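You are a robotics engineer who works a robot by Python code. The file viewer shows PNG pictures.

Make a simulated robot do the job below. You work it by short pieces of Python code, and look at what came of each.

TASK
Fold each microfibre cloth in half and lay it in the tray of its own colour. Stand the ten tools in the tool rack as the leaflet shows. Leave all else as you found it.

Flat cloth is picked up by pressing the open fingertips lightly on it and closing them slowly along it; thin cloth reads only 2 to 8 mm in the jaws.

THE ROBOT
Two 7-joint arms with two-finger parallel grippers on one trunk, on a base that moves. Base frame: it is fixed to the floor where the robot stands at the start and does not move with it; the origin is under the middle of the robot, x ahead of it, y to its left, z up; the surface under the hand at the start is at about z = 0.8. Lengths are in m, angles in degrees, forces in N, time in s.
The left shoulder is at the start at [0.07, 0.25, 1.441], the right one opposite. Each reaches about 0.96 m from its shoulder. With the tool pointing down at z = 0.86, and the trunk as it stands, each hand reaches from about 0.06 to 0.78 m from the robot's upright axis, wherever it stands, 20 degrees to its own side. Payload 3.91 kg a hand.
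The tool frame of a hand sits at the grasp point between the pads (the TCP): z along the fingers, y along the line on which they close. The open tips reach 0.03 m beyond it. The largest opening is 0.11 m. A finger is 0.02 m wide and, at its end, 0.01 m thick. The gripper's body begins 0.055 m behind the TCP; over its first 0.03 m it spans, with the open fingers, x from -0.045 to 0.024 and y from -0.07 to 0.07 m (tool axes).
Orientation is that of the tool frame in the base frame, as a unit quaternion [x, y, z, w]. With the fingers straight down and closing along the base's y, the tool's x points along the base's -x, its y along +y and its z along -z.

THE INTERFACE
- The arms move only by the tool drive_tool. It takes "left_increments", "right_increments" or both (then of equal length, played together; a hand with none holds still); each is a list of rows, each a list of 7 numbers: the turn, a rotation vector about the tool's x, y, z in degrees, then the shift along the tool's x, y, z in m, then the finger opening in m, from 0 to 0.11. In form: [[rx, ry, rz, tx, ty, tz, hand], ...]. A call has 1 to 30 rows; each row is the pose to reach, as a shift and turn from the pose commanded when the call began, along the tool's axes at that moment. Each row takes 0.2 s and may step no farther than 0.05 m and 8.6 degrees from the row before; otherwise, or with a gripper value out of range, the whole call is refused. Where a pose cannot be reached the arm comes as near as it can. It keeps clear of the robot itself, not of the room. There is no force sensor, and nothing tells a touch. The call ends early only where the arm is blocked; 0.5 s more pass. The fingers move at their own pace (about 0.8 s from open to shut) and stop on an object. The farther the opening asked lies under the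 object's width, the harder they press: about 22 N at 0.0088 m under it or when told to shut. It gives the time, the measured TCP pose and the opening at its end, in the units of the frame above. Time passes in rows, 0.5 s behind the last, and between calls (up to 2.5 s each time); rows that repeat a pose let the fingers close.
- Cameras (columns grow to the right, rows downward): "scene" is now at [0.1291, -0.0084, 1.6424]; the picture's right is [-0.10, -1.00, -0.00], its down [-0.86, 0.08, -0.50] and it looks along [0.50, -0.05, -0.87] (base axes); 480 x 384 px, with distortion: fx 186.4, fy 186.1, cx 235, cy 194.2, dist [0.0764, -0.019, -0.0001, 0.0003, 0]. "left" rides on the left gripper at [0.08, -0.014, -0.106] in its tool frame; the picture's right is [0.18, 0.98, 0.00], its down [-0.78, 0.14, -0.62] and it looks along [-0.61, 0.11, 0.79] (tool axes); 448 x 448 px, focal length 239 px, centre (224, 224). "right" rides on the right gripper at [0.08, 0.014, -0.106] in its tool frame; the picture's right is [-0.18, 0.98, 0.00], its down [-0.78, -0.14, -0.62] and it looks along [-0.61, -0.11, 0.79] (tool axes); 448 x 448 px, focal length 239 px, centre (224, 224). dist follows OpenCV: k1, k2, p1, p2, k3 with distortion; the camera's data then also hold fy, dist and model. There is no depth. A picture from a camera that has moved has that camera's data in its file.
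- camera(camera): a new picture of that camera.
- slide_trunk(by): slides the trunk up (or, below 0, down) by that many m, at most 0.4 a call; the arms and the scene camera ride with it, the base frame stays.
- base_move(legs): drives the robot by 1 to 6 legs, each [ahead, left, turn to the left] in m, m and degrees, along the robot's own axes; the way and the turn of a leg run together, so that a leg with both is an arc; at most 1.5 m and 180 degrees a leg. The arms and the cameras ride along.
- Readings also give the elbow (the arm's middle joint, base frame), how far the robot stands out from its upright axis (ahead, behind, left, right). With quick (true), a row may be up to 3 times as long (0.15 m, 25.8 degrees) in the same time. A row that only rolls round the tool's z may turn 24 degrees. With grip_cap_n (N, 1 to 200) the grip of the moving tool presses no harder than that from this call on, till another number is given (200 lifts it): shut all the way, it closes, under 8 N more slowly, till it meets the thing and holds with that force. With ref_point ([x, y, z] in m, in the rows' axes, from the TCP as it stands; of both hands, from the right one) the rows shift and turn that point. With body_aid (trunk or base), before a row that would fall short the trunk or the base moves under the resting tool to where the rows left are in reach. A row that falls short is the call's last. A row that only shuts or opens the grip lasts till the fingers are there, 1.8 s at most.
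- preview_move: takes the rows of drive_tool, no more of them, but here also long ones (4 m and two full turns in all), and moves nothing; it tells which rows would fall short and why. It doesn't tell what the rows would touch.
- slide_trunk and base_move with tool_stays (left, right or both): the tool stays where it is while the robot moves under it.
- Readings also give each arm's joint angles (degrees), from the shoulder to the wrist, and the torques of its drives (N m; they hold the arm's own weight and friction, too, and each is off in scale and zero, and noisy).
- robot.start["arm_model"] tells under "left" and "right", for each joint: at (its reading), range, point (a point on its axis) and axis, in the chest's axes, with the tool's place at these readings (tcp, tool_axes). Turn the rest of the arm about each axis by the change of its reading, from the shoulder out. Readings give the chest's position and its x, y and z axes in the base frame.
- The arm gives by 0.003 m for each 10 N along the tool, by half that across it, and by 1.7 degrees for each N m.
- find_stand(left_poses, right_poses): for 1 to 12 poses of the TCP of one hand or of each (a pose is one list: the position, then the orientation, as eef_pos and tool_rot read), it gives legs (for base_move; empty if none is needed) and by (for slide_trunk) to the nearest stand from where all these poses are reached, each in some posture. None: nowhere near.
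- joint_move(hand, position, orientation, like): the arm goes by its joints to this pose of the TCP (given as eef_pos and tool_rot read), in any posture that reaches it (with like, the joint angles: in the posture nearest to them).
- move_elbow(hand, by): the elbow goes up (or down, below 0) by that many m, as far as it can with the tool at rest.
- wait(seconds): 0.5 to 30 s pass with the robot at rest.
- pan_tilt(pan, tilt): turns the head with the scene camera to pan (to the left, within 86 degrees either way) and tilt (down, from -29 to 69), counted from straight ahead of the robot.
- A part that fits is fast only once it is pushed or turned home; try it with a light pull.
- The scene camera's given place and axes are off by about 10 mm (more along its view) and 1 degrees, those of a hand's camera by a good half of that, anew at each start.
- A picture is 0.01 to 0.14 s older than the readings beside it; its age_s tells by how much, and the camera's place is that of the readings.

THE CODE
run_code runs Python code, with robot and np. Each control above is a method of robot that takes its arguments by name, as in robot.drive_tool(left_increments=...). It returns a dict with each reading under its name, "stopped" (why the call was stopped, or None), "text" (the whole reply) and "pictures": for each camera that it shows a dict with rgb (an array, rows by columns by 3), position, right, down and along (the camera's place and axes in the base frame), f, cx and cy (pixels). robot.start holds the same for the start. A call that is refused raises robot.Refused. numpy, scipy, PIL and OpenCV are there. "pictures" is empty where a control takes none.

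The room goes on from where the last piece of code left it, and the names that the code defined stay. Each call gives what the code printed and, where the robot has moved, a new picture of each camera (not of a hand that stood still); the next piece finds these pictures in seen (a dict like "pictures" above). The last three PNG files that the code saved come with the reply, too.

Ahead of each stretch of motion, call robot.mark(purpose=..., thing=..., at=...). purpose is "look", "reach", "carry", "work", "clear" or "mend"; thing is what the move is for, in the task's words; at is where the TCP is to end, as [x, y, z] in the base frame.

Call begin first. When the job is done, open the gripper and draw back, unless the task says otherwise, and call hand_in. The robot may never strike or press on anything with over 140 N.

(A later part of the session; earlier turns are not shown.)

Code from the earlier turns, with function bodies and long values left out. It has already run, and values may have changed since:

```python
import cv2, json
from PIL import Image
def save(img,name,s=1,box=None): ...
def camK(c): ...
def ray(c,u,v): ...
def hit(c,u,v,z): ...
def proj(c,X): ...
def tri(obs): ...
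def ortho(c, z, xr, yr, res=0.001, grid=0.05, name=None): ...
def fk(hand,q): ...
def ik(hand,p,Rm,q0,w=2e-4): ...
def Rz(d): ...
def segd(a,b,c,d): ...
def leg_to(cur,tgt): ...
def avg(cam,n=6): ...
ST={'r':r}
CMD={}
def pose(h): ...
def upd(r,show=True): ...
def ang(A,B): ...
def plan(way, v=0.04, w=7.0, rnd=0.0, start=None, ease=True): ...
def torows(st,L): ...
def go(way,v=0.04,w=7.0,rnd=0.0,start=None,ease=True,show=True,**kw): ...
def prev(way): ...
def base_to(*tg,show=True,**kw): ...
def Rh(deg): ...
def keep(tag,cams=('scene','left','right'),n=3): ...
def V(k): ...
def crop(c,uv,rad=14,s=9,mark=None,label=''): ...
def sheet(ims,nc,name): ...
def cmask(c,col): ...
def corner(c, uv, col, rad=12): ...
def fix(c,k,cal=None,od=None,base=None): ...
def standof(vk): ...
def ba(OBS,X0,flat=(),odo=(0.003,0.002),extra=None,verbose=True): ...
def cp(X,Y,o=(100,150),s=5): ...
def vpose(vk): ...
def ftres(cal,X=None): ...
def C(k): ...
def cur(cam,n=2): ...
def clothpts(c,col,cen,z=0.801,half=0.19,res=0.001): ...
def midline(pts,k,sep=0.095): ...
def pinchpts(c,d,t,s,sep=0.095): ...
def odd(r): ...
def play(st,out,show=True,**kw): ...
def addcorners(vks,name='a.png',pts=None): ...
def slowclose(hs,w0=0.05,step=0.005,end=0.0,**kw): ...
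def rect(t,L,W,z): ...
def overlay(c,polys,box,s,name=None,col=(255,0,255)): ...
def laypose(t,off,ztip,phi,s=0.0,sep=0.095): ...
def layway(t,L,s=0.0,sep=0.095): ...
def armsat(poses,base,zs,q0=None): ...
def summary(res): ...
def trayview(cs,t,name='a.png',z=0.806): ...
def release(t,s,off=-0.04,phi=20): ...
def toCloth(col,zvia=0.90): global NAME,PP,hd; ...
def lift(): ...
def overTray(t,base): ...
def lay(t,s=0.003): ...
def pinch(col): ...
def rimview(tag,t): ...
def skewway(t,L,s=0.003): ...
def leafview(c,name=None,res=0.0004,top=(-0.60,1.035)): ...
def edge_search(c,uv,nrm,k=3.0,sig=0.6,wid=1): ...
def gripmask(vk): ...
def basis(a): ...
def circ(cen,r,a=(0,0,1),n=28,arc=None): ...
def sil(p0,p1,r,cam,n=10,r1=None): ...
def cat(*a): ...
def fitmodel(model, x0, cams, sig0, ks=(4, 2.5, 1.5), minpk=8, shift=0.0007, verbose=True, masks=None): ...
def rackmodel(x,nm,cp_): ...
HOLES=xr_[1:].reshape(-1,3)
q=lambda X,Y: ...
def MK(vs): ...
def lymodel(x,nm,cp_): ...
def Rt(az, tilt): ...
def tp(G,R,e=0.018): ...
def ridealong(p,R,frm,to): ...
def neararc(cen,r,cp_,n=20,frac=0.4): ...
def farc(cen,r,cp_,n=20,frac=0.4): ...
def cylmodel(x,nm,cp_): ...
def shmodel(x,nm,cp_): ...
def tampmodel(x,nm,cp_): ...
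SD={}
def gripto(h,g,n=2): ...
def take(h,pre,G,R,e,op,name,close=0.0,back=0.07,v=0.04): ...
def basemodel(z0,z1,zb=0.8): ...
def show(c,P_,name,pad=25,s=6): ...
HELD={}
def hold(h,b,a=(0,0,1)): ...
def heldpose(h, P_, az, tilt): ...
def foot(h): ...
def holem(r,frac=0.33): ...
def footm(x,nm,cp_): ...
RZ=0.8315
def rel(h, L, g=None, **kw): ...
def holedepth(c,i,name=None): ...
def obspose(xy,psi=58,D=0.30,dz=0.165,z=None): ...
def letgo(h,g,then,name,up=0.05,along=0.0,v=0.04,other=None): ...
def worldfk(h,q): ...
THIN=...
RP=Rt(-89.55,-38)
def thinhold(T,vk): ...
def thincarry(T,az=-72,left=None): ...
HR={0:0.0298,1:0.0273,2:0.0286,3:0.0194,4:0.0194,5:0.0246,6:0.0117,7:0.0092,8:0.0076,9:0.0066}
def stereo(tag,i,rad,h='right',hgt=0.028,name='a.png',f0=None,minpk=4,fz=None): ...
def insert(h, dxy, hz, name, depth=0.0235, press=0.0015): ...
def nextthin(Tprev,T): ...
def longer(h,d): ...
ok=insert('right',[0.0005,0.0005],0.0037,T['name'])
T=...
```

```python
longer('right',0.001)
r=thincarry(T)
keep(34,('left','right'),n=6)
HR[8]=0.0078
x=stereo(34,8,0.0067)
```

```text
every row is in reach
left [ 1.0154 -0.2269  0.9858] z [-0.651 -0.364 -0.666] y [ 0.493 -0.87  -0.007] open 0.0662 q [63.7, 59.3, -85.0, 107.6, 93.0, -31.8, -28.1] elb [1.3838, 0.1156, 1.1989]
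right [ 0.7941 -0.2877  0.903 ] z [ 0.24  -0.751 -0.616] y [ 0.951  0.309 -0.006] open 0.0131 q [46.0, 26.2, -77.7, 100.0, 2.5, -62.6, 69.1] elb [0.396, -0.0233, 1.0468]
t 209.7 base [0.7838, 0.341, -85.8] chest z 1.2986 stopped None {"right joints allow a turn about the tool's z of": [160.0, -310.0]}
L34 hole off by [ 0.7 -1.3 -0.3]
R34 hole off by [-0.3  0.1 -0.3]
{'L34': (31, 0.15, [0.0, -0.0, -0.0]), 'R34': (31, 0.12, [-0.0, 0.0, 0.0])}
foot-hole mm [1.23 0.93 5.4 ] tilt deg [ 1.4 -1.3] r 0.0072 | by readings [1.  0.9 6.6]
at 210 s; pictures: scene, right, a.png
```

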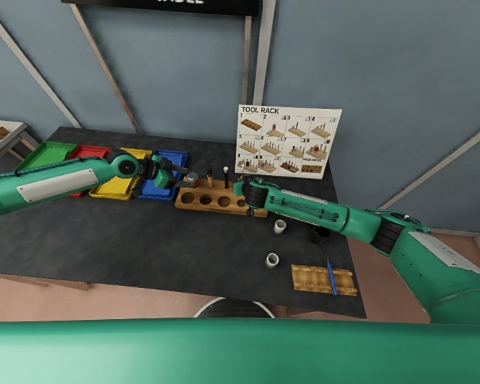

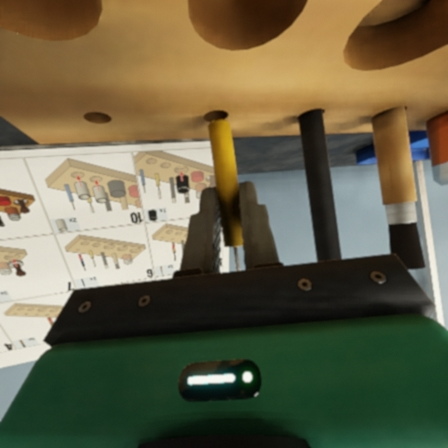

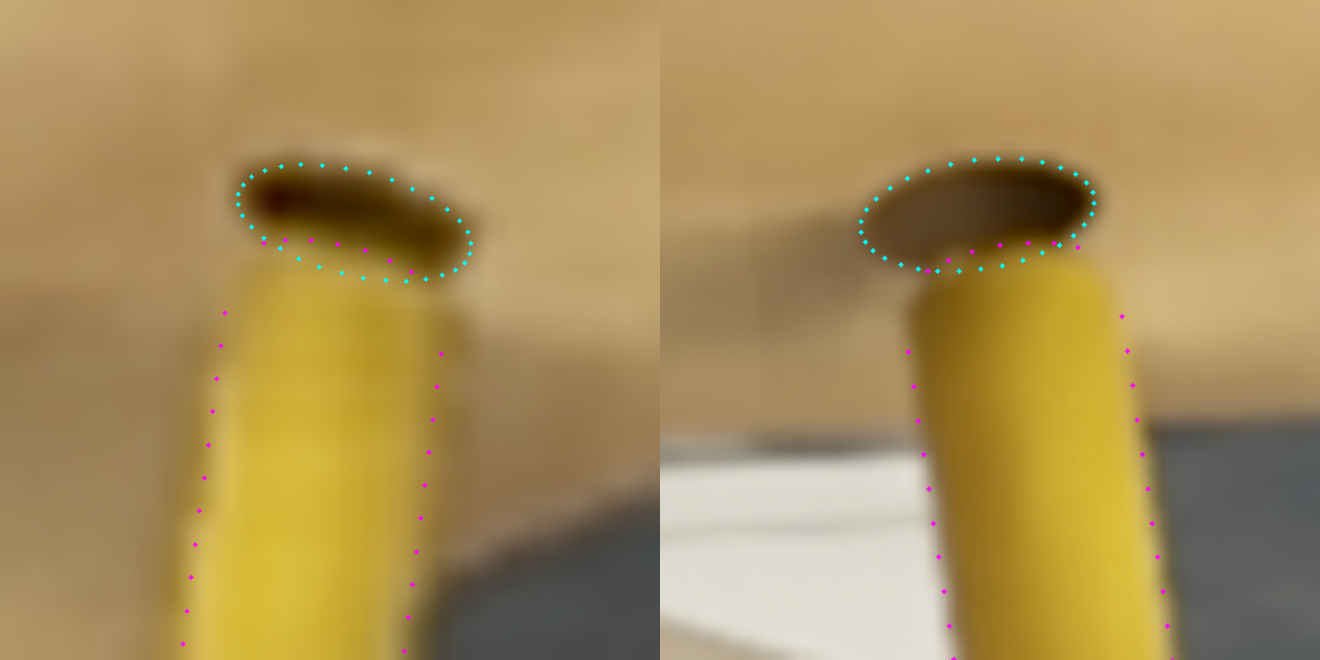

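```python
ok=insert('right',[-0.0012,-0.0008],0.0051,T['name']); print(ok)
if ok:
    keep(35,('left','right'),n=2)
    Image.fromarray(np.hstack([cv2.resize(V(k)['rgb'][70:250,150:290],None,fx=4,fy=4,interpolation=cv2.INTER_CUBIC) for k in ('L35','R35')])).save('b.png')
    r=nextthin(THIN['yellow'],THIN['blue']); T=THIN['blue']
    keep(36,('right',),n=4)
    thinhold(T,'R36')
```

```text
stage 1 short by -0.0009 [ 0.24 -0.7  -0.21 -0.37 -0.07 -0.15  0.06]
stage 2 short by 0.0007 [-1.67  0.87 -1.3  -1.3   0.31 -0.27  0.06] open 0.0131
True
every row is in reach
left [ 1.0147 -0.2258  0.9866] z [-0.651 -0.364 -0.666] y [ 0.493 -0.87  -0.007] open 0.0662 q [63.6, 59.2, -85.0, 107.4, 93.1, -31.8, -28.3] elb [1.3848, 0.1112, 1.2041]
right [0.4775 0.0247 0.838 ] z [-0.002  0.621 -0.784] y [ 1.     0.003 -0.   ] open 0.0111 q [31.6, 61.7, -70.3, 111.7, 83.3, -93.3, 51.2] elb [0.2011, 0.1132, 1.1283]
t 218.8 base [0.7838, 0.341, -85.8] chest z 1.2993 stopped None {"right joints allow a turn about the tool's z of": [120.0, -220.0]}
{'R36': (36, 0.22, [-0.0, -0.0, -0.0])}
[0.4764 0.4762 0.006  0.084 ]
in hand [ 0.0347 -0.0009  0.0517] [-0.7839 -0.     -0.6209]
at 219 s; pictures: scene, right, b.png, a.png
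```

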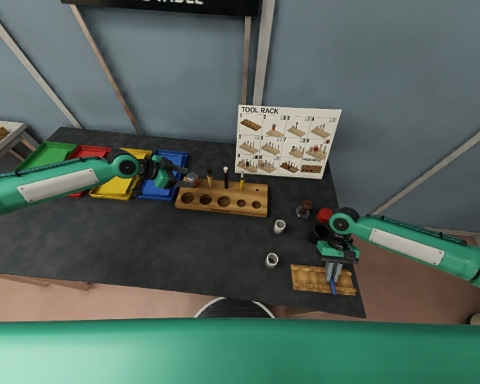

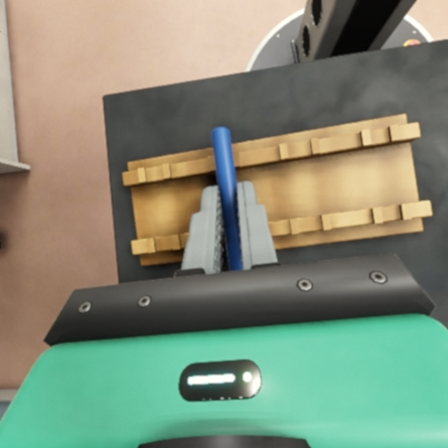

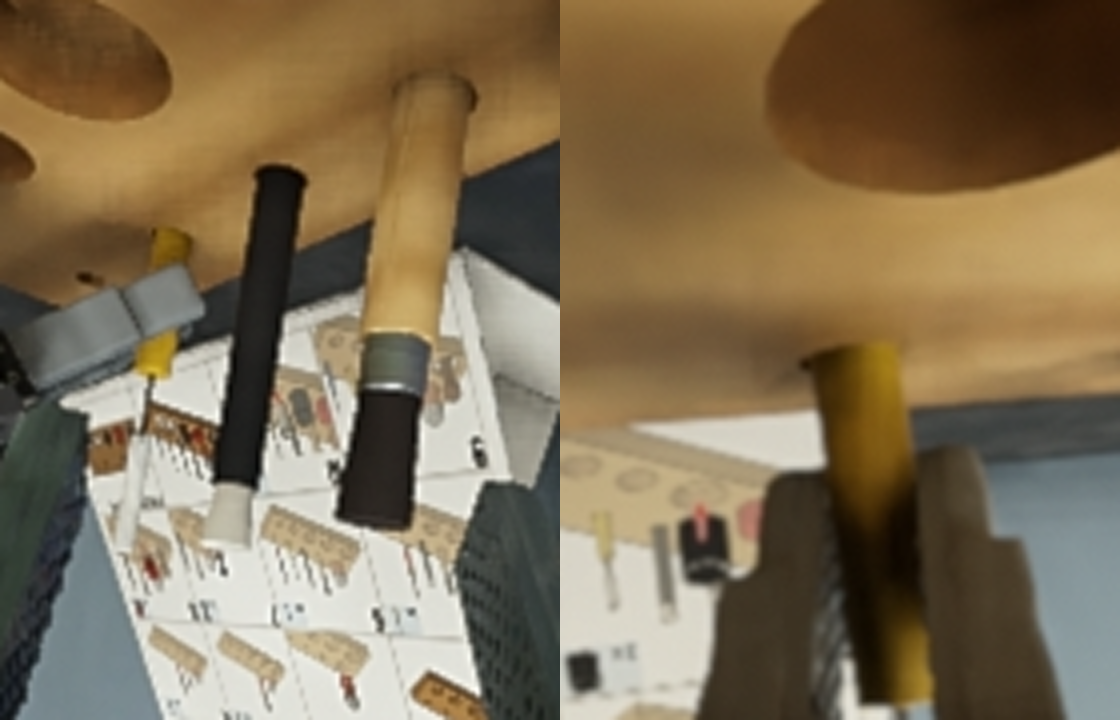

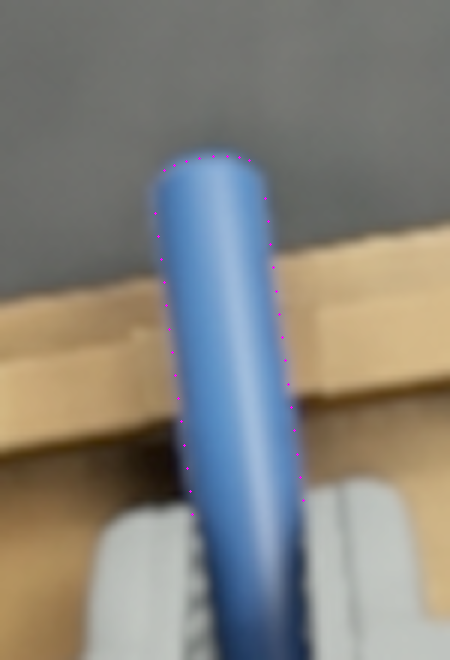

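```python
longer('right',0.002)
r=thincarry(T,az=-80)
keep(37,('left','right'),n=8)
HR[9]=0.0068
x=stereo(37,9,0.0057)
```

```text
every row is in reach
left [ 1.0149 -0.2265  0.9855] z [-0.651 -0.364 -0.666] y [ 0.493 -0.87  -0.007] open 0.0662 q [63.7, 59.2, -85.0, 107.5, 93.0, -31.7, -28.2] elb [1.3814, 0.1133, 1.2047]
right [ 0.7258 -0.2809  0.8994] z [ 0.137 -0.774 -0.618] y [0.985 0.174 0.   ] open 0.0111 q [43.5, 33.0, -76.0, 104.8, 0.3, -66.1, 74.5] elb [0.3538, -0.0014, 1.0519]
t 224.2 base [0.7838, 0.341, -85.8] chest z 1.2994 stopped None {"right joints allow a turn about the tool's z of": [160.0, -310.0]}
L37 hole off by [ 0.6 -1.7  0.3]
R37 hole off by [-0.2  0.6 -1.5]
{'L37': (31, 0.29, [0.0, 0.0, -0.0]), 'R37': (31, 0.07, [-0.0, -0.0, 0.0])}
foot-hole mm [ 1.01 -1.13  5.69] tilt deg [-0.3  0.7] r 0.0058 | by readings [1.2 1.4 6.7]
at 224 s; pictures: scene, right, a.png
```

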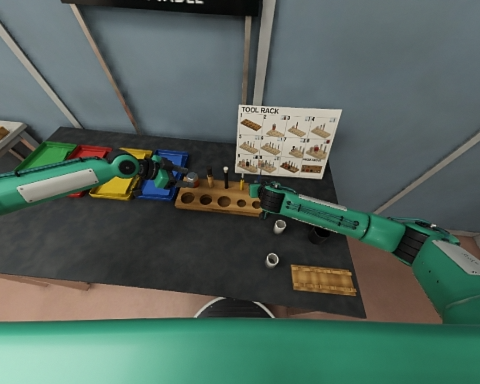

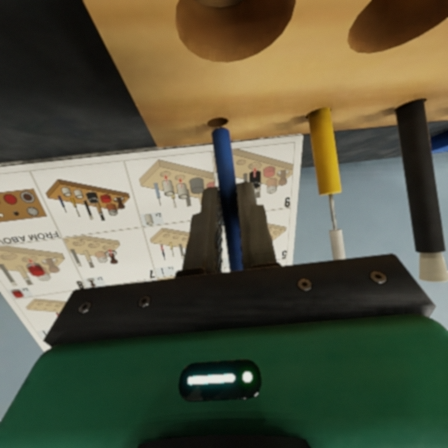

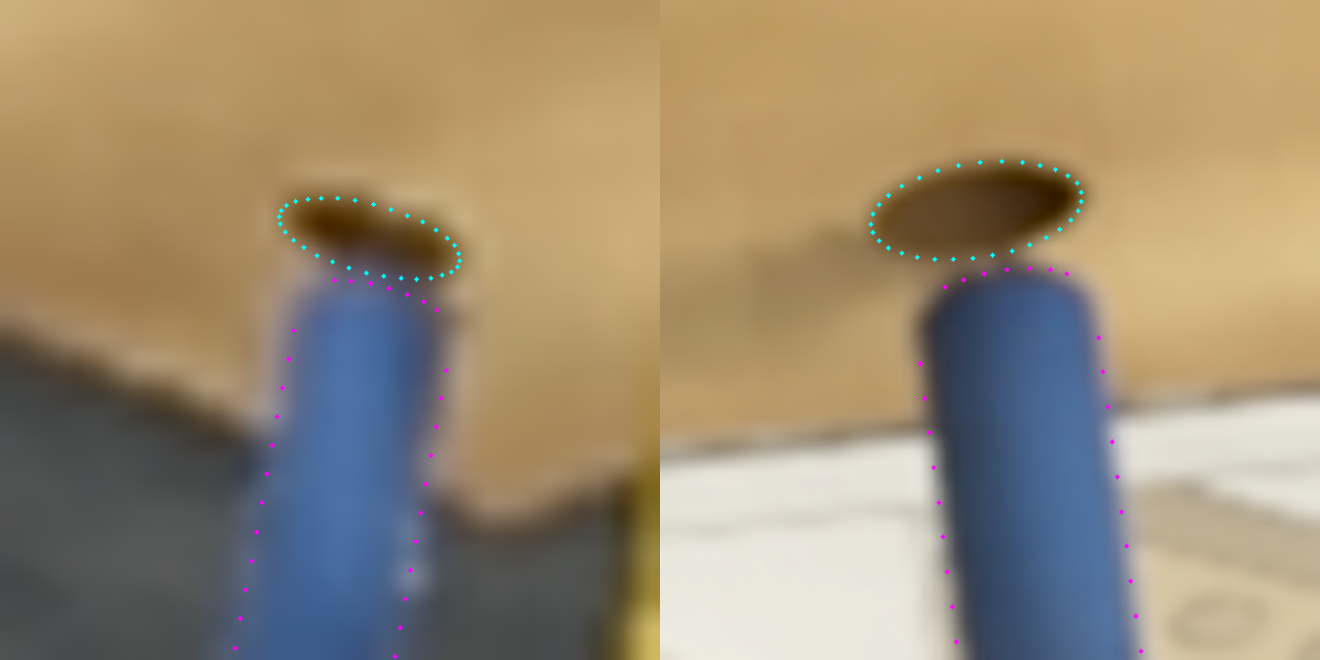

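```python
ok=insert('right',[-0.0009,0.0006],0.0056,T['name']); print(ok)
keep(38,('left','right'),n=3)
Image.fromarray(np.hstack([cv2.resize(V(k)['rgb'][70:250,130:290],None,fx=4,fy=4,interpolation=cv2.INTER_CUBIC) for k in ('L38','R38')])).save('b.png')
```

```text
stage 1 short by -0.0004 [ 0.16  0.17 -0.24 -0.17 -0.1   0.03  0.04]
stage 2 short by 0.0009 [-2.8  -0.31 -2.23 -1.6   0.59 -0.29  0.03] open 0.0111
True
at 227 s; pictures: scene, right, b.png
```

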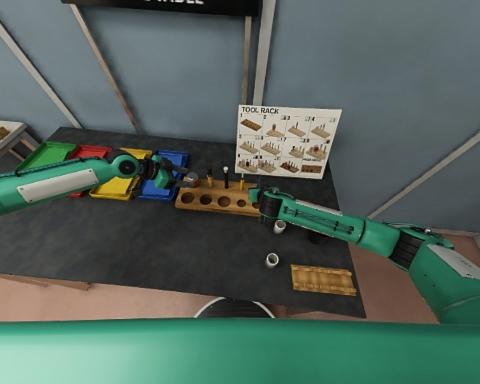

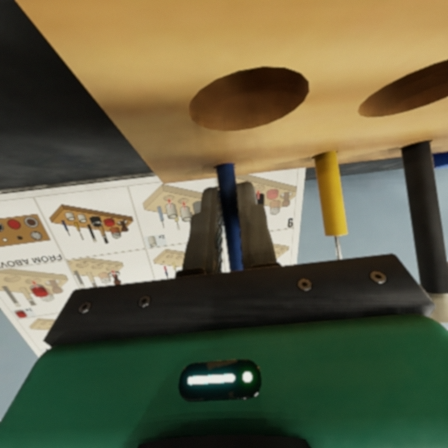

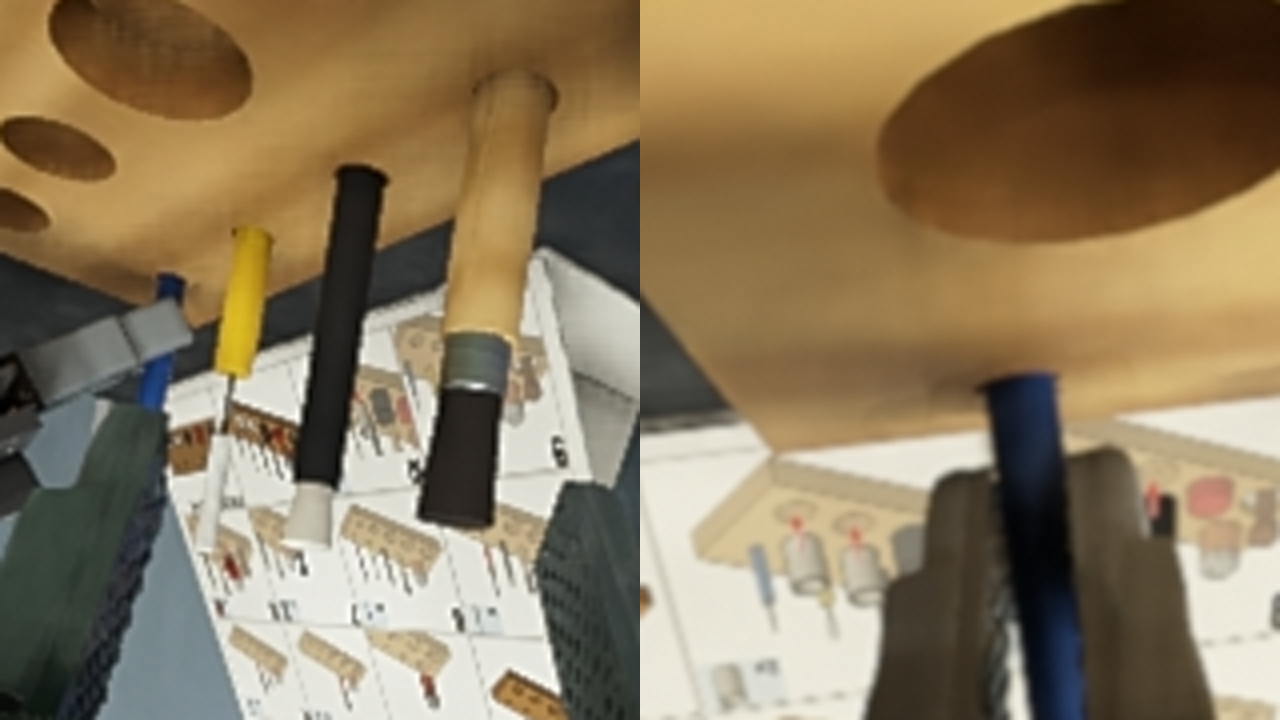

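```python
def sideview(c,xy,hw=0.04,z=(0.795,0.895),res=0.0002):
    e=np.r_[np.array(xy)-c['position'][:2],0]; e/=np.linalg.norm(e); n=np.array([e[1],-e[0],0])
    a=np.arange(-hw,hw,res); b=np.arange(z[1],z[0],-res)
    X=np.r_[xy,0]+a[None,:,None]*n+b[:,None,None]*np.array([0,0,1.]); uv=proj(c,X).astype(np.float32)
    im=cv2.remap((255*(c['rgb']/255.)**0.6).astype(np.uint8),uv[...,0],uv[...,1],cv2.INTER_CUBIC).copy()
    for zz in np.arange(0.80,z[1],0.01):
        k=int((z[1]-zz)/res); cv2.line(im,(0,k),(25,k),(0,255,255),1); cv2.putText(im,'%.2f'%zz,(27,k+4),0,0.4,(0,255,255),1)
    for s_ in np.arange(-0.03,0.031,0.01):
        k=int((s_+hw)/res); cv2.line(im,(k,0),(k,12),(0,255,255),1)
    return im
Image.fromarray(np.hstack([sideview(C(v),SD['tamper'][:2]) for v in ('L21','L25','R5')]+[sideview(C('L25'),SD['red'][:2])])).save('a.png')
```

```text
at 227 s; pictures: a.png
```

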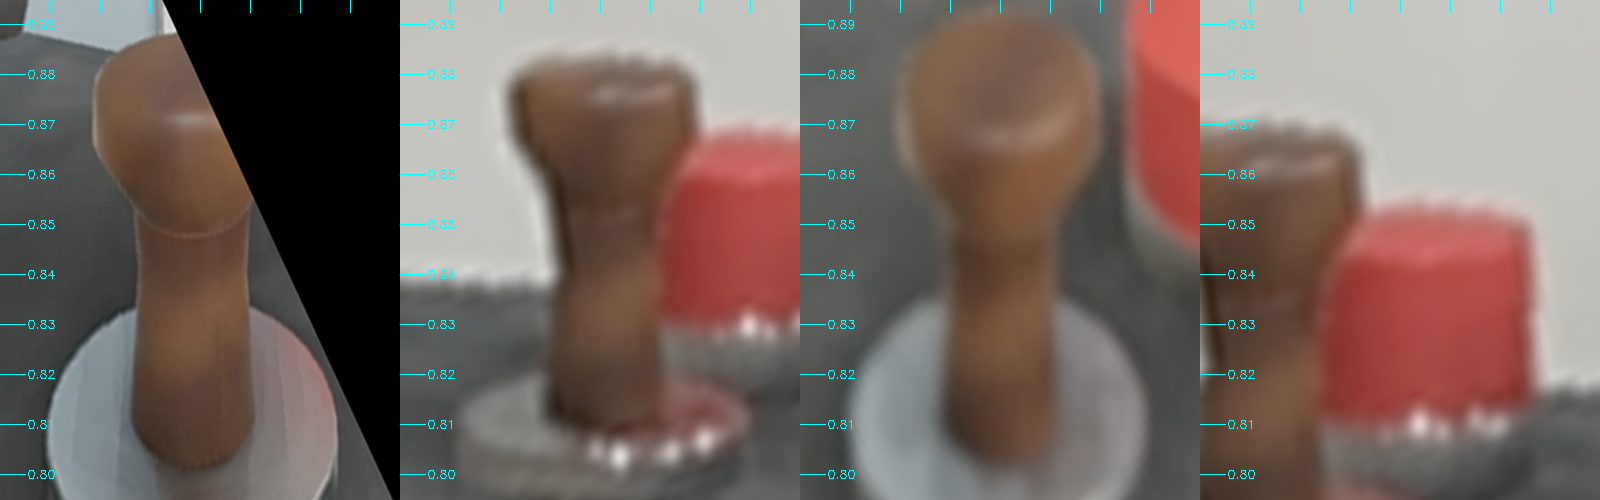

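```python
def nextstand(prevname,g,clear,G,R,e,op,name,mid):
    h='right'; p,R0_=CMD[h]; pg=np.array(G,float)-e*R[:,2]
    way={h:[(p+clear,R0_,g),(np.array(mid,float),R,op),(pg+[0,0,0.05]-0.012*R[:,2],R,op),(pg,R,op)]}
    if 'every row' not in prev(way): return
    st,out=plan(way,v=[0.02,0.04,0.04,0.018],rnd=1.2,start={h:(p,R0_)})
    robot.mark(purpose="clear",thing=prevname,at=list(map(float,p+clear)))
    k=4
    play({h:(p,R0_)},{h:[(p,R0_,g)]+out[h][:k]},show=False)
    robot.mark(purpose="reach",thing=name,at=list(map(float,pg)))
    return play({h:pose(h)},{h:out[h][k:]+[(pg,R,0.0)]})
Gt=[0.5343,-0.2151,0.872]; Rtam=Rt(-80,16)
b=ST['r']['robot x, y, heading']
for az in (-60,-70,-80):
    a=armsat({'right':tp([1.03,-0.2365,0.88],Rt(az,16),0.012)},b,1.299)['right']; print(az,a['e'],a['reach'],a['q'].round(0))
r=nextstand("blue pick",0.032,-0.055*CMD['right'][1][:,2],Gt,Rtam,0.012,0.062,"tamper",[0.62,-0.205,0.955])
keep(39,('right',),n=4)
```

```text
-60 8.220990528831963e-06 0.6767567616065457 [ 52. -11. -70.  63.  34. -81.  41.]
-70 7.861522040924176e-06 0.6801463467709404 [ 51. -13. -69.  62.  30. -84.  50.]
-80 7.74797044033864e-06 0.6850685355089078 [ 50. -14. -68.  61.  27. -86.  59.]
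every row is in reach
left [ 1.0143 -0.2279  0.9875] z [-0.65  -0.365 -0.667] y [ 0.494 -0.87  -0.005] open 0.0662 q [63.6, 59.2, -85.0, 107.4, 93.1, -31.7, -28.3] elb [1.384, 0.1105, 1.2044]
right [ 0.5331 -0.2134  0.8838] z [ 0.049 -0.274 -0.96 ] y [0.985 0.175 0.001] open 0.0389 q [45.0, 55.9, -70.5, 110.9, 48.1, -70.3, 50.1] elb [0.2321, 0.0567, 1.1312]
t 232.2 base [0.7837, 0.341, -85.8] chest z 1.2991 stopped None {"right joints allow a turn about the tool's z of": [190.0, -250.0]}
at 232 s; pictures: scene, right
```

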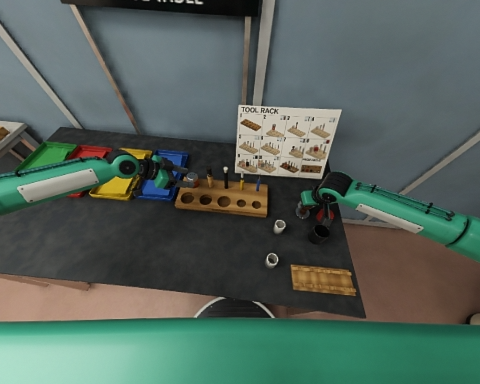

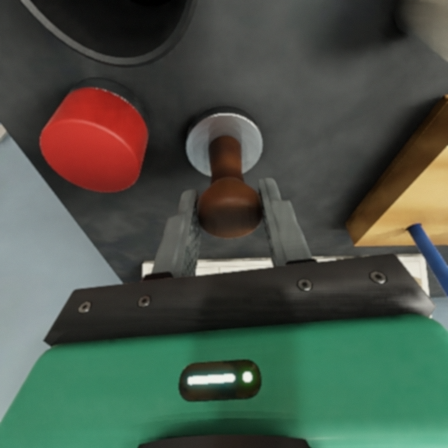

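```python
c=C('R39'); m=lambda x,nm,cp_:circ([x[0],x[1],0.81],x[2],n=40)
x=fitmodel(m,[0.534,-0.215,0.0288],{'R':c},0.003,ks=(4,2,1.5),shift=1e-5); print(x); show(c,m(x,'',None)[0],'a.png')
def holdstand(xy):
    p,R=pose('right'); bt=R.T@(np.r_[xy,0.8]-p); print('in hand',bt); HELD['right']=(bt,R.T@np.array([0,0,1.]))
def standcarry(i,name,az,tilt,left=None,zc=0.865,via=None):
    H=HOLES[i]; p,R=pose('right'); f,_=foot('right')
    p1=p+[0,0,zc-0.8]
    p2,R2=heldpose('right',[(f[0]+H[0])/2,min(-0.19,f[1]),zc+0.005] if via is None else via,az,tilt)
    p3,R3=heldpose('right',[H[0]-0.004,H[1]+0.008,zc],az,tilt); p4,R4=heldpose('right',[H[0],H[1],RZ+0.0045],az,tilt)
    w={'right':[(p1,R,None),(p2,R2,None),(p3,R3,None),(p4,R4,None)]}
    if left is not None:
        pl,Rl=pose('left'); w['left']=[(pl+(left[0]-pl)*s,left[1],None) for s in (0.3,1,1,1)]
    if 'every row' not in prev(w): return
    robot.mark(purpose="carry",thing=name,at=list(map(float,p4-[0,0,0.028])))
    return go(w,v=[0.02,0.04,0.04,0.012],rnd=1.2)
holdstand((x[:2]+[0.5343,-0.2151])/2*[1,1]+[(x[0]-0.5343)/2,0])
r=standcarry(0,"tamper",-78,16,left=obspose(HOLES[0],55,0.31))
keep(40,('left','right'),n=5)
```

```text
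{'R': (38, 0.23, [0.0, -0.0, 0.0])}
[ 0.5342 -0.2183  0.0295]
in hand [0.02   0.0005 0.0815]
every row is in reach
left [ 1.1814 -0.1401  0.9854] z [-0.636 -0.407 -0.655] y [ 0.535 -0.845  0.006] open 0.0662 q [51.1, 82.2, -77.2, 110.3, 122.7, -32.1, -64.6] elb [1.4339, 0.2568, 1.2595]
right [ 1.0314 -0.2325  0.9176] z [ 0.055 -0.269 -0.962] y [ 0.979  0.206 -0.002] open 0.0389 q [58.8, -12.0, -78.0, 64.0, 40.0, -84.7, 64.8] elb [0.6651, -0.0723, 1.1034]
t 236.6 base [0.7838, 0.341, -85.8] chest z 1.3008 stopped None {"left joints allow a turn about the tool's z of": [110.0, -240.0], "right joints allow a turn about the tool's z of": [100.0, -250.0]}
at 237 s; pictures: scene, right, left, a.png
```

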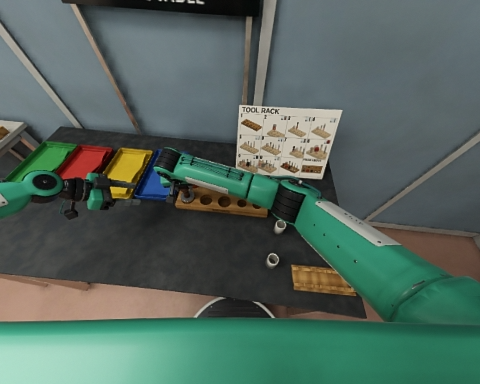

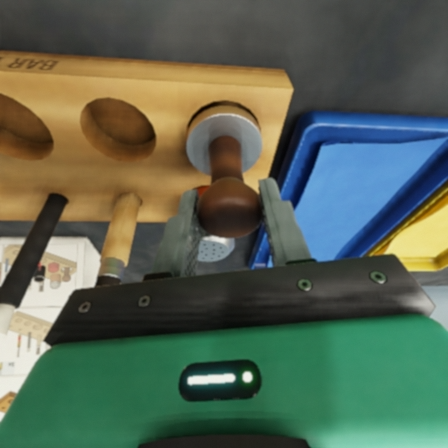

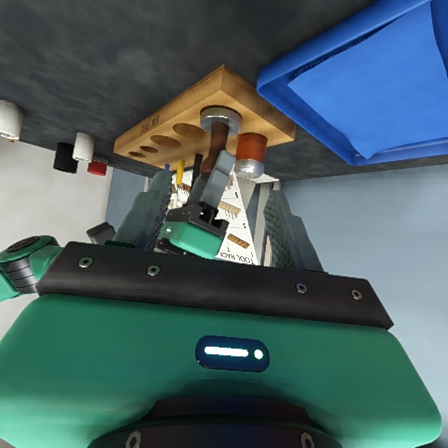

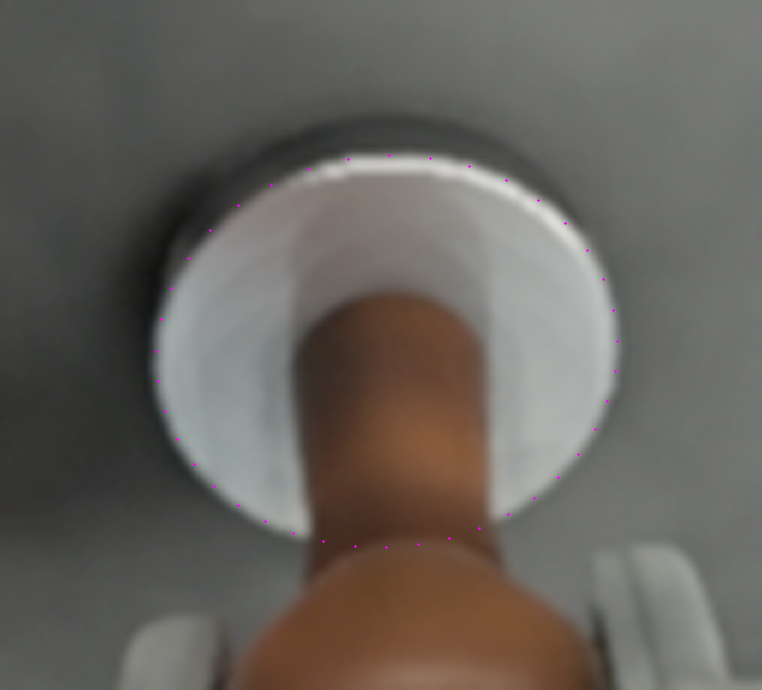

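```python
def stereo2(tag,i,m,x0,sig,name='a.png',minpk=4,frac=0.4):
    cams={k:C(k) for k in ('L%d'%tag,'R%d'%tag)}; f,a=foot('right')
    for k,c in cams.items():
        xh=fitmodel(lambda x,nm,cp_:neararc([x[0],x[1],RZ],HR[i],cp_,72,frac),HOLES[i,:2],{k:c},0.004,ks=(4,2.5,1.5,1.2),shift=1e-5,minpk=minpk,verbose=False)
        d=np.r_[HOLES[i,:2]-xh,0]; e=np.r_[HOLES[i,:2],RZ]-c['position']; e/=np.linalg.norm(e); d-=e*(d@e)
        print(k,'hole off by',(d*1000).round(1)); c['position']=c['position']+d
    x=fitmodel(m,np.r_[f,x0],cams,np.r_[0.004,0.004,0.002,sig],ks=(3,2,1.5,1.2),shift=1e-5,minpk=minpk)
    print('foot-hole mm',((x[:3]-[*HOLES[i,:2],RZ])*1000).round(2),x[3:],'| by readings',((f-[*HOLES[i,:2],RZ])*1000).round(1),a)
    ims=[]
    for k,c in cams.items():
        u=proj(c,[*HOLES[i,:2],RZ+0.012]).round().astype(int); D=np.linalg.norm(c['position']-x[:3]); hw=int(np.clip((HR[i]+0.014)/D*239,14,80)); s=max(3,int(380/hw))
        rgb=(255*(c['rgb']/255.)**0.7).astype(np.uint8); u=np.clip(u,hw,448-hw); b=(u[0]-hw,u[1]-hw,u[0]+hw,u[1]+hw)
        im=cv2.resize(rgb[b[1]:b[3],b[0]:b[2]],None,fx=s,fy=s,interpolation=cv2.INTER_CUBIC).copy()
        for P_,col in ((circ([*HOLES[i,:2],RZ],HR[i],n=40)[0],(0,255,255)),(m(x,k,c['position'])[0],(255,0,255))):
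            for q in (proj(c,P_)-b[:2]+0.5)*s-0.5: cv2.circle(im,(int(round(q[0])),int(round(q[1]))),2,col,-1)
        ims.append(cv2.resize(im,(740,740)))
    Image.fromarray(np.hstack(ims)).save(name)
    return x
def tm(x,nm,cp_):
    b=np.array(x[:3]); return cat(circ(b+[0,0,x[4]],x[3],n=40),sil(b+[0,0,0.002],b+[0,0,0.009],x[3],cp_,4),neararc(b,x[3]-0.0003,cp_,40,0.3))
x=stereo2(40,0,tm,[0.0288,0.012],[0.0007,0.002],frac=0.33)
```

```text
L40 hole off by [ 0.5 -0.6 -0.1]
R40 hole off by [-0.8  0.6 -0.4]
{'L40': (58, 0.5, [0.0, -0.0, 0.0]), 'R40': (56, 0.29, [-0.0, 0.0, -0.0])}
foot-hole mm [ 0.2   0.26 -1.2 ] [0.0288 0.0155] | by readings [2.3 1.  2.3] [ 0.0033 -0.0035  1.    ]
at 237 s; pictures: a.png
```

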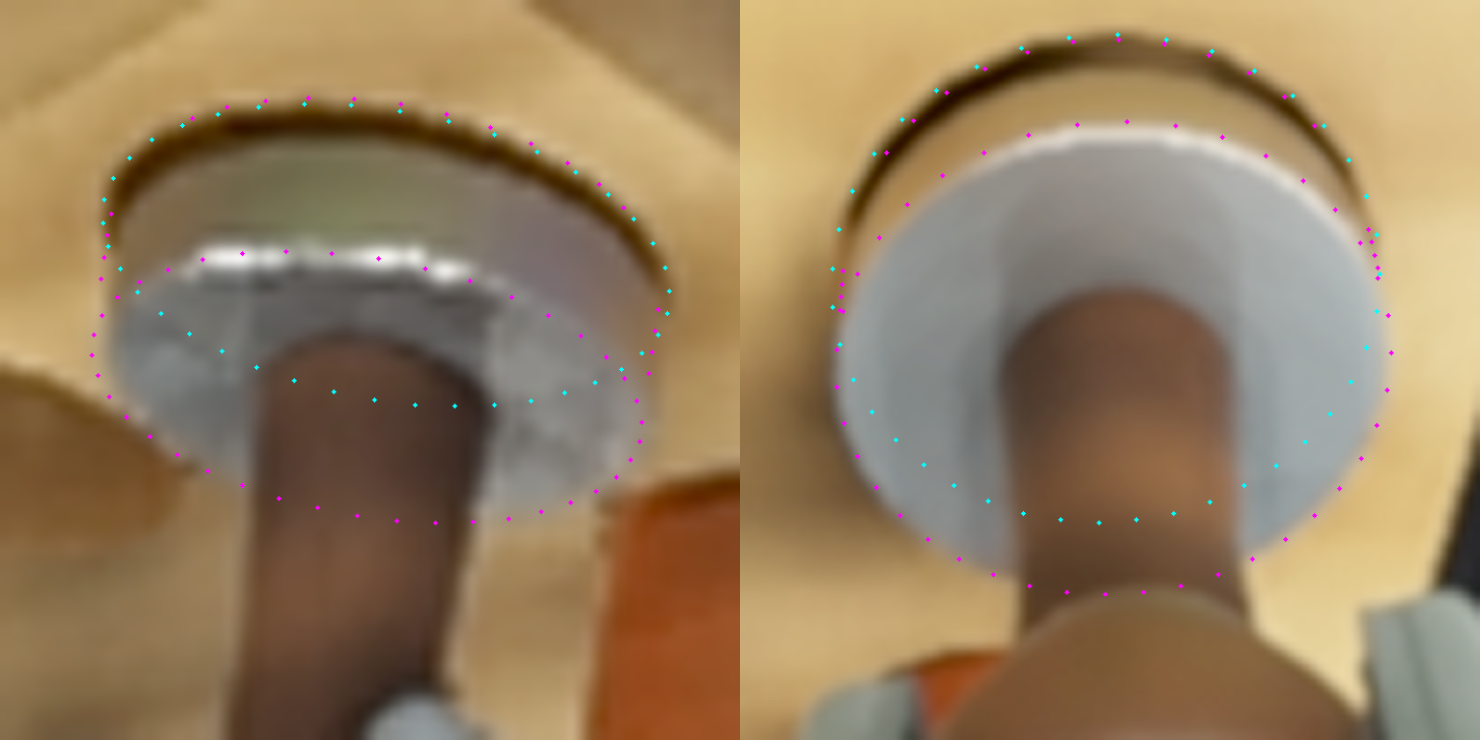

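```python
def tm(x,nm,cp_):
    b=np.array(x[:3]); P_,Tg=circ(b+[0,0,0.0115],x[3],n=60); e=(cp_-b)*[1,1,0]; e/=np.linalg.norm(e); s=(P_-b)@e/x[3]
    k=np.argsort(s)[10:36]
    return cat((P_[k],Tg[k]),sil(b+[0,0,0.016],b+[0,0,0.035],x[4],cp_,8,x[4]-0.0012),neararc(b+[0,0,0.012],x[4],cp_,16,0.4))
bt,at=HELD['right']; p,R=pose('right'); HELD['right']=(bt+R.T@np.array([-0.0018,-0.0025,0]),at)
x=stereo2(40,0,tm,[0.0285,0.012],[0.0007,0.001],frac=0.36)
```

```text
L40 hole off by [ 0.5 -0.6 -0.1]
R40 hole off by [-0.8  0.6 -0.4]
{'L40': (45, 0.18, [0.0, -0.0, 0.0]), 'R40': (48, 0.21, [-0.0, 0.0, -0.0])}
foot-hole mm [ 0.27 -0.87  1.37] [0.0289 0.0122] | by readings [ 0.5 -1.5  2.3] [ 0.0033 -0.0035  1.    ]
at 237 s; pictures: a.png
```

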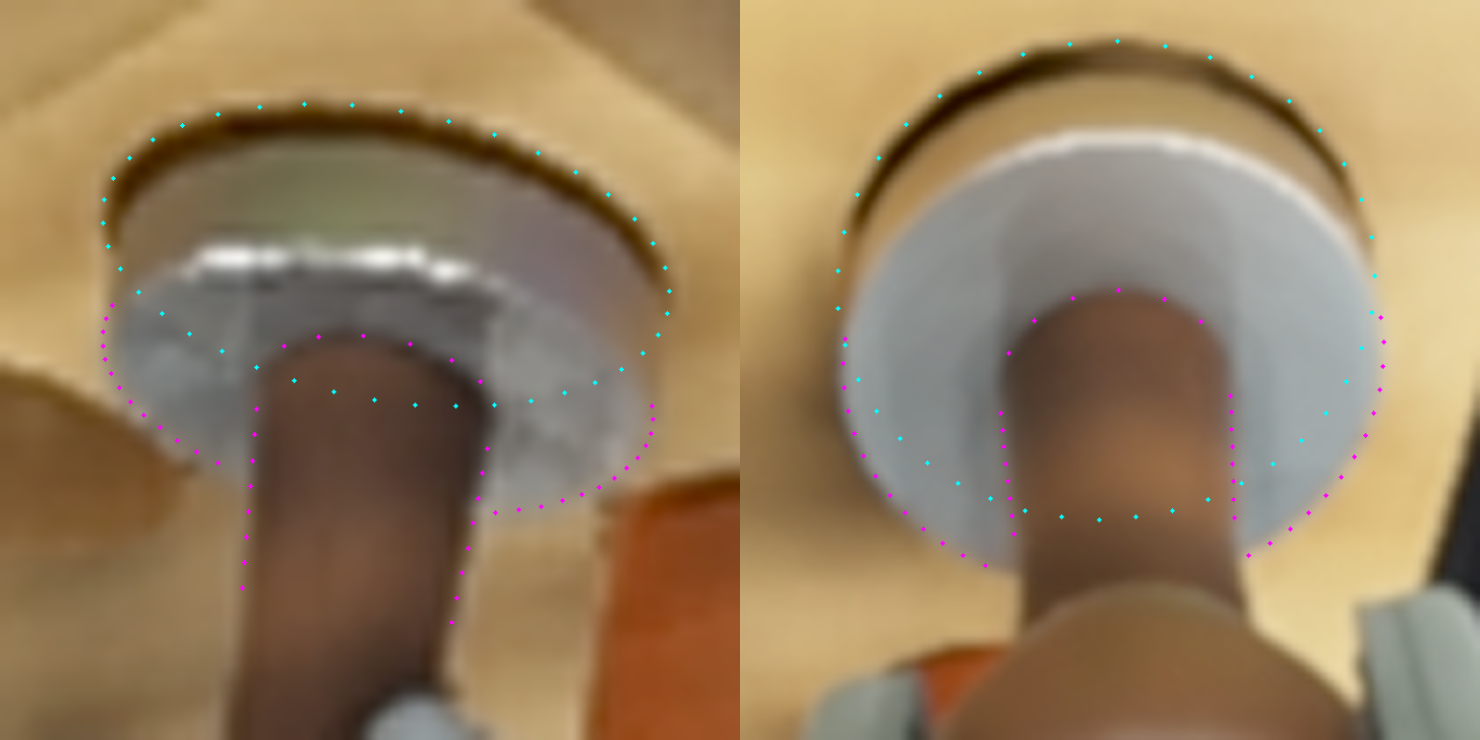

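```python
ok=insert('right',[-0.0003,0.0011],0.0018,"tamper"); print(ok)
if ok:
    keep(41,('left','right'),n=2)
    Image.fromarray(np.hstack([cv2.resize(V(k)['rgb'][60:240,150:310],None,fx=4,fy=4,interpolation=cv2.INTER_CUBIC) for k in ('L41','R41')])).save('b.png')
    c=C('R39'); x=fitmodel(cylmodel,SD['red'],{k:C(k) for k in ('R39','R0','R3','R5')},0.003,ks=(3,2,1.5),shift=0.0005,masks=MK(['R39','R0','R3','R5'])); print(x)
    r=nextstand("tamper",0.06,np.array([0,0.008,0.05]),[x[0],x[1],0.8425],Rt(-88,18),0.0185,0.078,"red leveller",[0.75,-0.17,0.96])
    keep(42,('right',),n=4)
```

```text
stage 1 short by 0.0016 [-0.2  -0.33 -0.07 -0.22 -0.08  0.01  0.01]
stage 2 short by 0.0006 [-0.38  0.26 -0.51  0.12  0.03 -0.08  0.04] open 0.0389
True
{'R39': (27, 0.13, [-0.1, -1.8, 0.7]), 'R0': (25, 0.1, [-0.1, 0.1, -0.0]), 'R3': (22, 0.14, [0.2, 0.3, -0.3]), 'R5': (22, 0.14, [-0.0, -0.1, 0.1])}
[ 0.4545 -0.1938  0.0267  0.8479]
every row is in reach
left [ 1.1813 -0.1398  0.9854] z [-0.637 -0.406 -0.656] y [ 0.533 -0.846  0.007] open 0.0662 q [51.0, 82.2, -77.1, 109.9, 123.2, -32.3, -65.1] elb [1.4301, 0.2533, 1.2579]
right [ 0.4552 -0.1876  0.8598] z [ 0.009 -0.309 -0.951] y [ 0.999  0.033 -0.001] open 0.0521 q [39.2, 65.5, -70.4, 111.8, 45.2, -61.4, 55.5] elb [0.1905, 0.1077, 1.1616]
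t 247.4 base [0.7838, 0.341, -85.8] chest z 1.2984 stopped None {"right joints allow a turn about the tool's z of": [190.0, -240.0]}
at 247 s; pictures: scene, right, b.png
```

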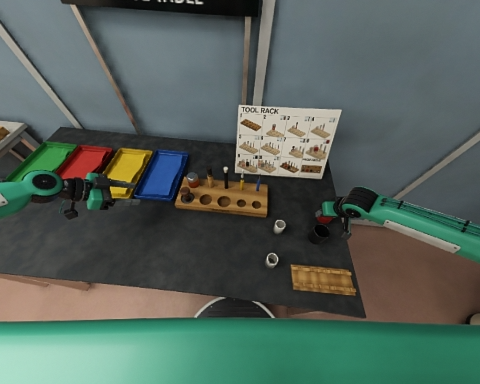

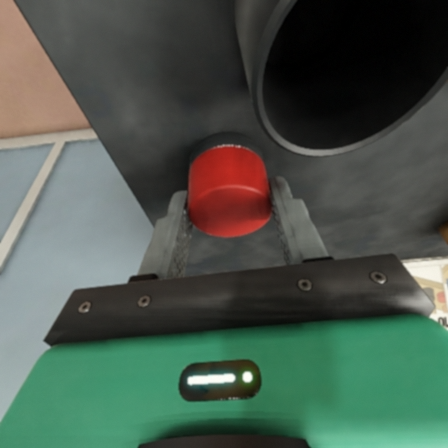

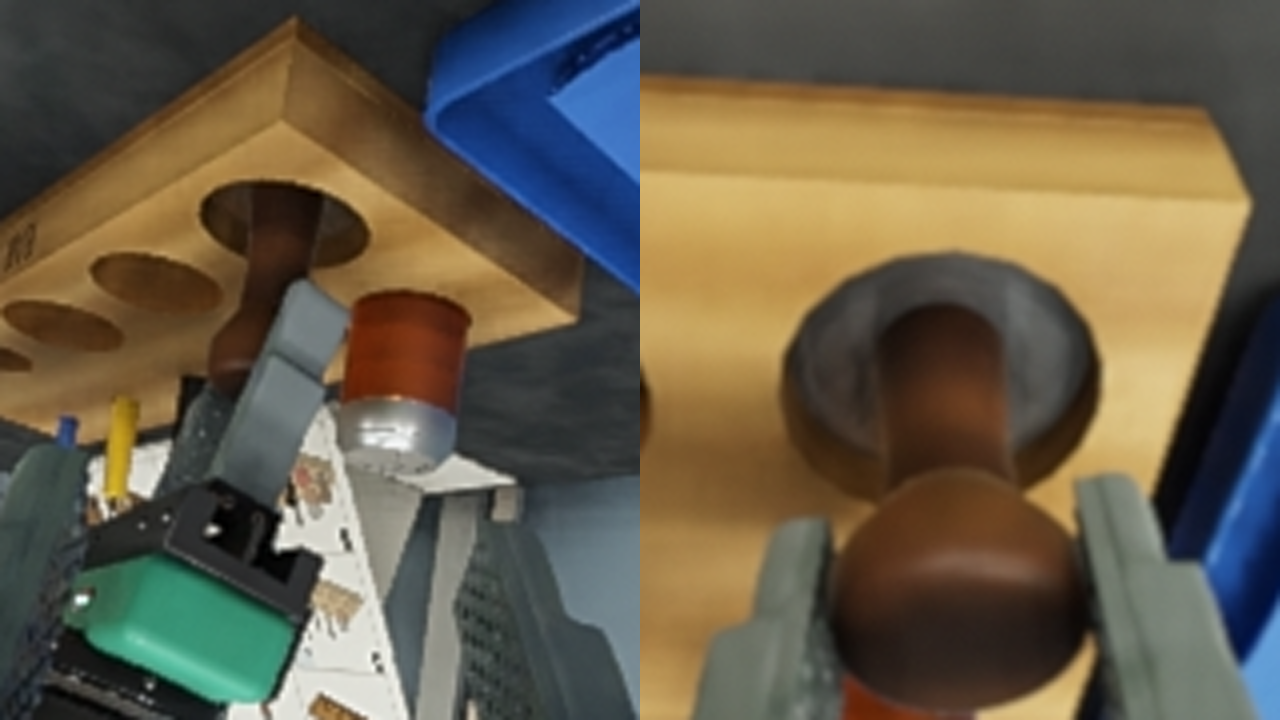

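```python
c=C('R42')
m=lambda x,nm,cp_:cat(sil([x[0],x[1],0.818],[x[0],x[1],0.83],0.0263,cp_,6),farc([x[0],x[1],x[2]-0.0005],0.026,cp_,40,0.3),neararc([x[0],x[1],x[3]],0.0263,cp_,40,0.3))
x=fitmodel(m,[0.4545,-0.1938,0.848,0.813],{'R':c},np.array([0.002,0.001,0.002,0.003]),ks=(4,2,1.5),shift=1e-5); print(x); show(c,m(x,'',c['position'])[0],'b.png')
holdstand(x[:2])
r=standcarry(1,"red leveller",-87,18)
keep(43,('left','right'),n=5)
def rm(x,nm,cp_):
    b=np.array(x[:3]); return cat(sil(b+[0,0,0.016],b+[0,0,0.027 if nm[0]=='R' else 0.044],x[3],cp_,10),farc(b+[0,0,0.0475],x[3]-0.0003,cp_,40,0.3),neararc(b+[0,0,x[4]],x[3],cp_,40,0.3))
x=stereo2(43,1,rm,[0.0263,0.013],[0.0005,0.002],frac=0.34)
```

```text
{'R': (24, 0.07, [-0.0, -0.0, 0.0])}
[ 0.4544 -0.1949  0.8513  0.813 ]
in hand [ 0.0116 -0.001   0.0591]
every row is in reach
left [ 1.1809 -0.1389  0.9868] z [-0.637 -0.406 -0.655] y [ 0.533 -0.846  0.006] open 0.0662 q [51.1, 82.3, -77.1, 110.2, 122.8, -32.2, -64.7] elb [1.4301, 0.2533, 1.2579]
right [ 0.9516 -0.2243  0.8946] z [ 0.015 -0.311 -0.95 ] y [ 0.999  0.051 -0.001] open 0.0521 q [54.5, -1.1, -78.2, 78.2, 34.9, -88.5, 75.3] elb [0.5873, -0.0732, 1.0698]
t 252.4 base [0.7838, 0.341, -85.8] chest z 1.2992 stopped None {"right joints allow a turn about the tool's z of": [120.0, -270.0]}
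L43 hole off by [ 0.7 -1.9  0.5]
R43 hole off by [ 0.3  0.3 -0.3]
{'L43': (39, 0.3, [-0.0, 0.0, -0.0]), 'R43': (42, 0.15, [0.0, -0.0, 0.0])}
foot-hole mm [0.54 0.63 5.21] [0.0264 0.0152] | by readings [0.6 1.8 3.3] [0.    0.003 1.   ]
at 252 s; pictures: scene, right, b.png, a.png
```

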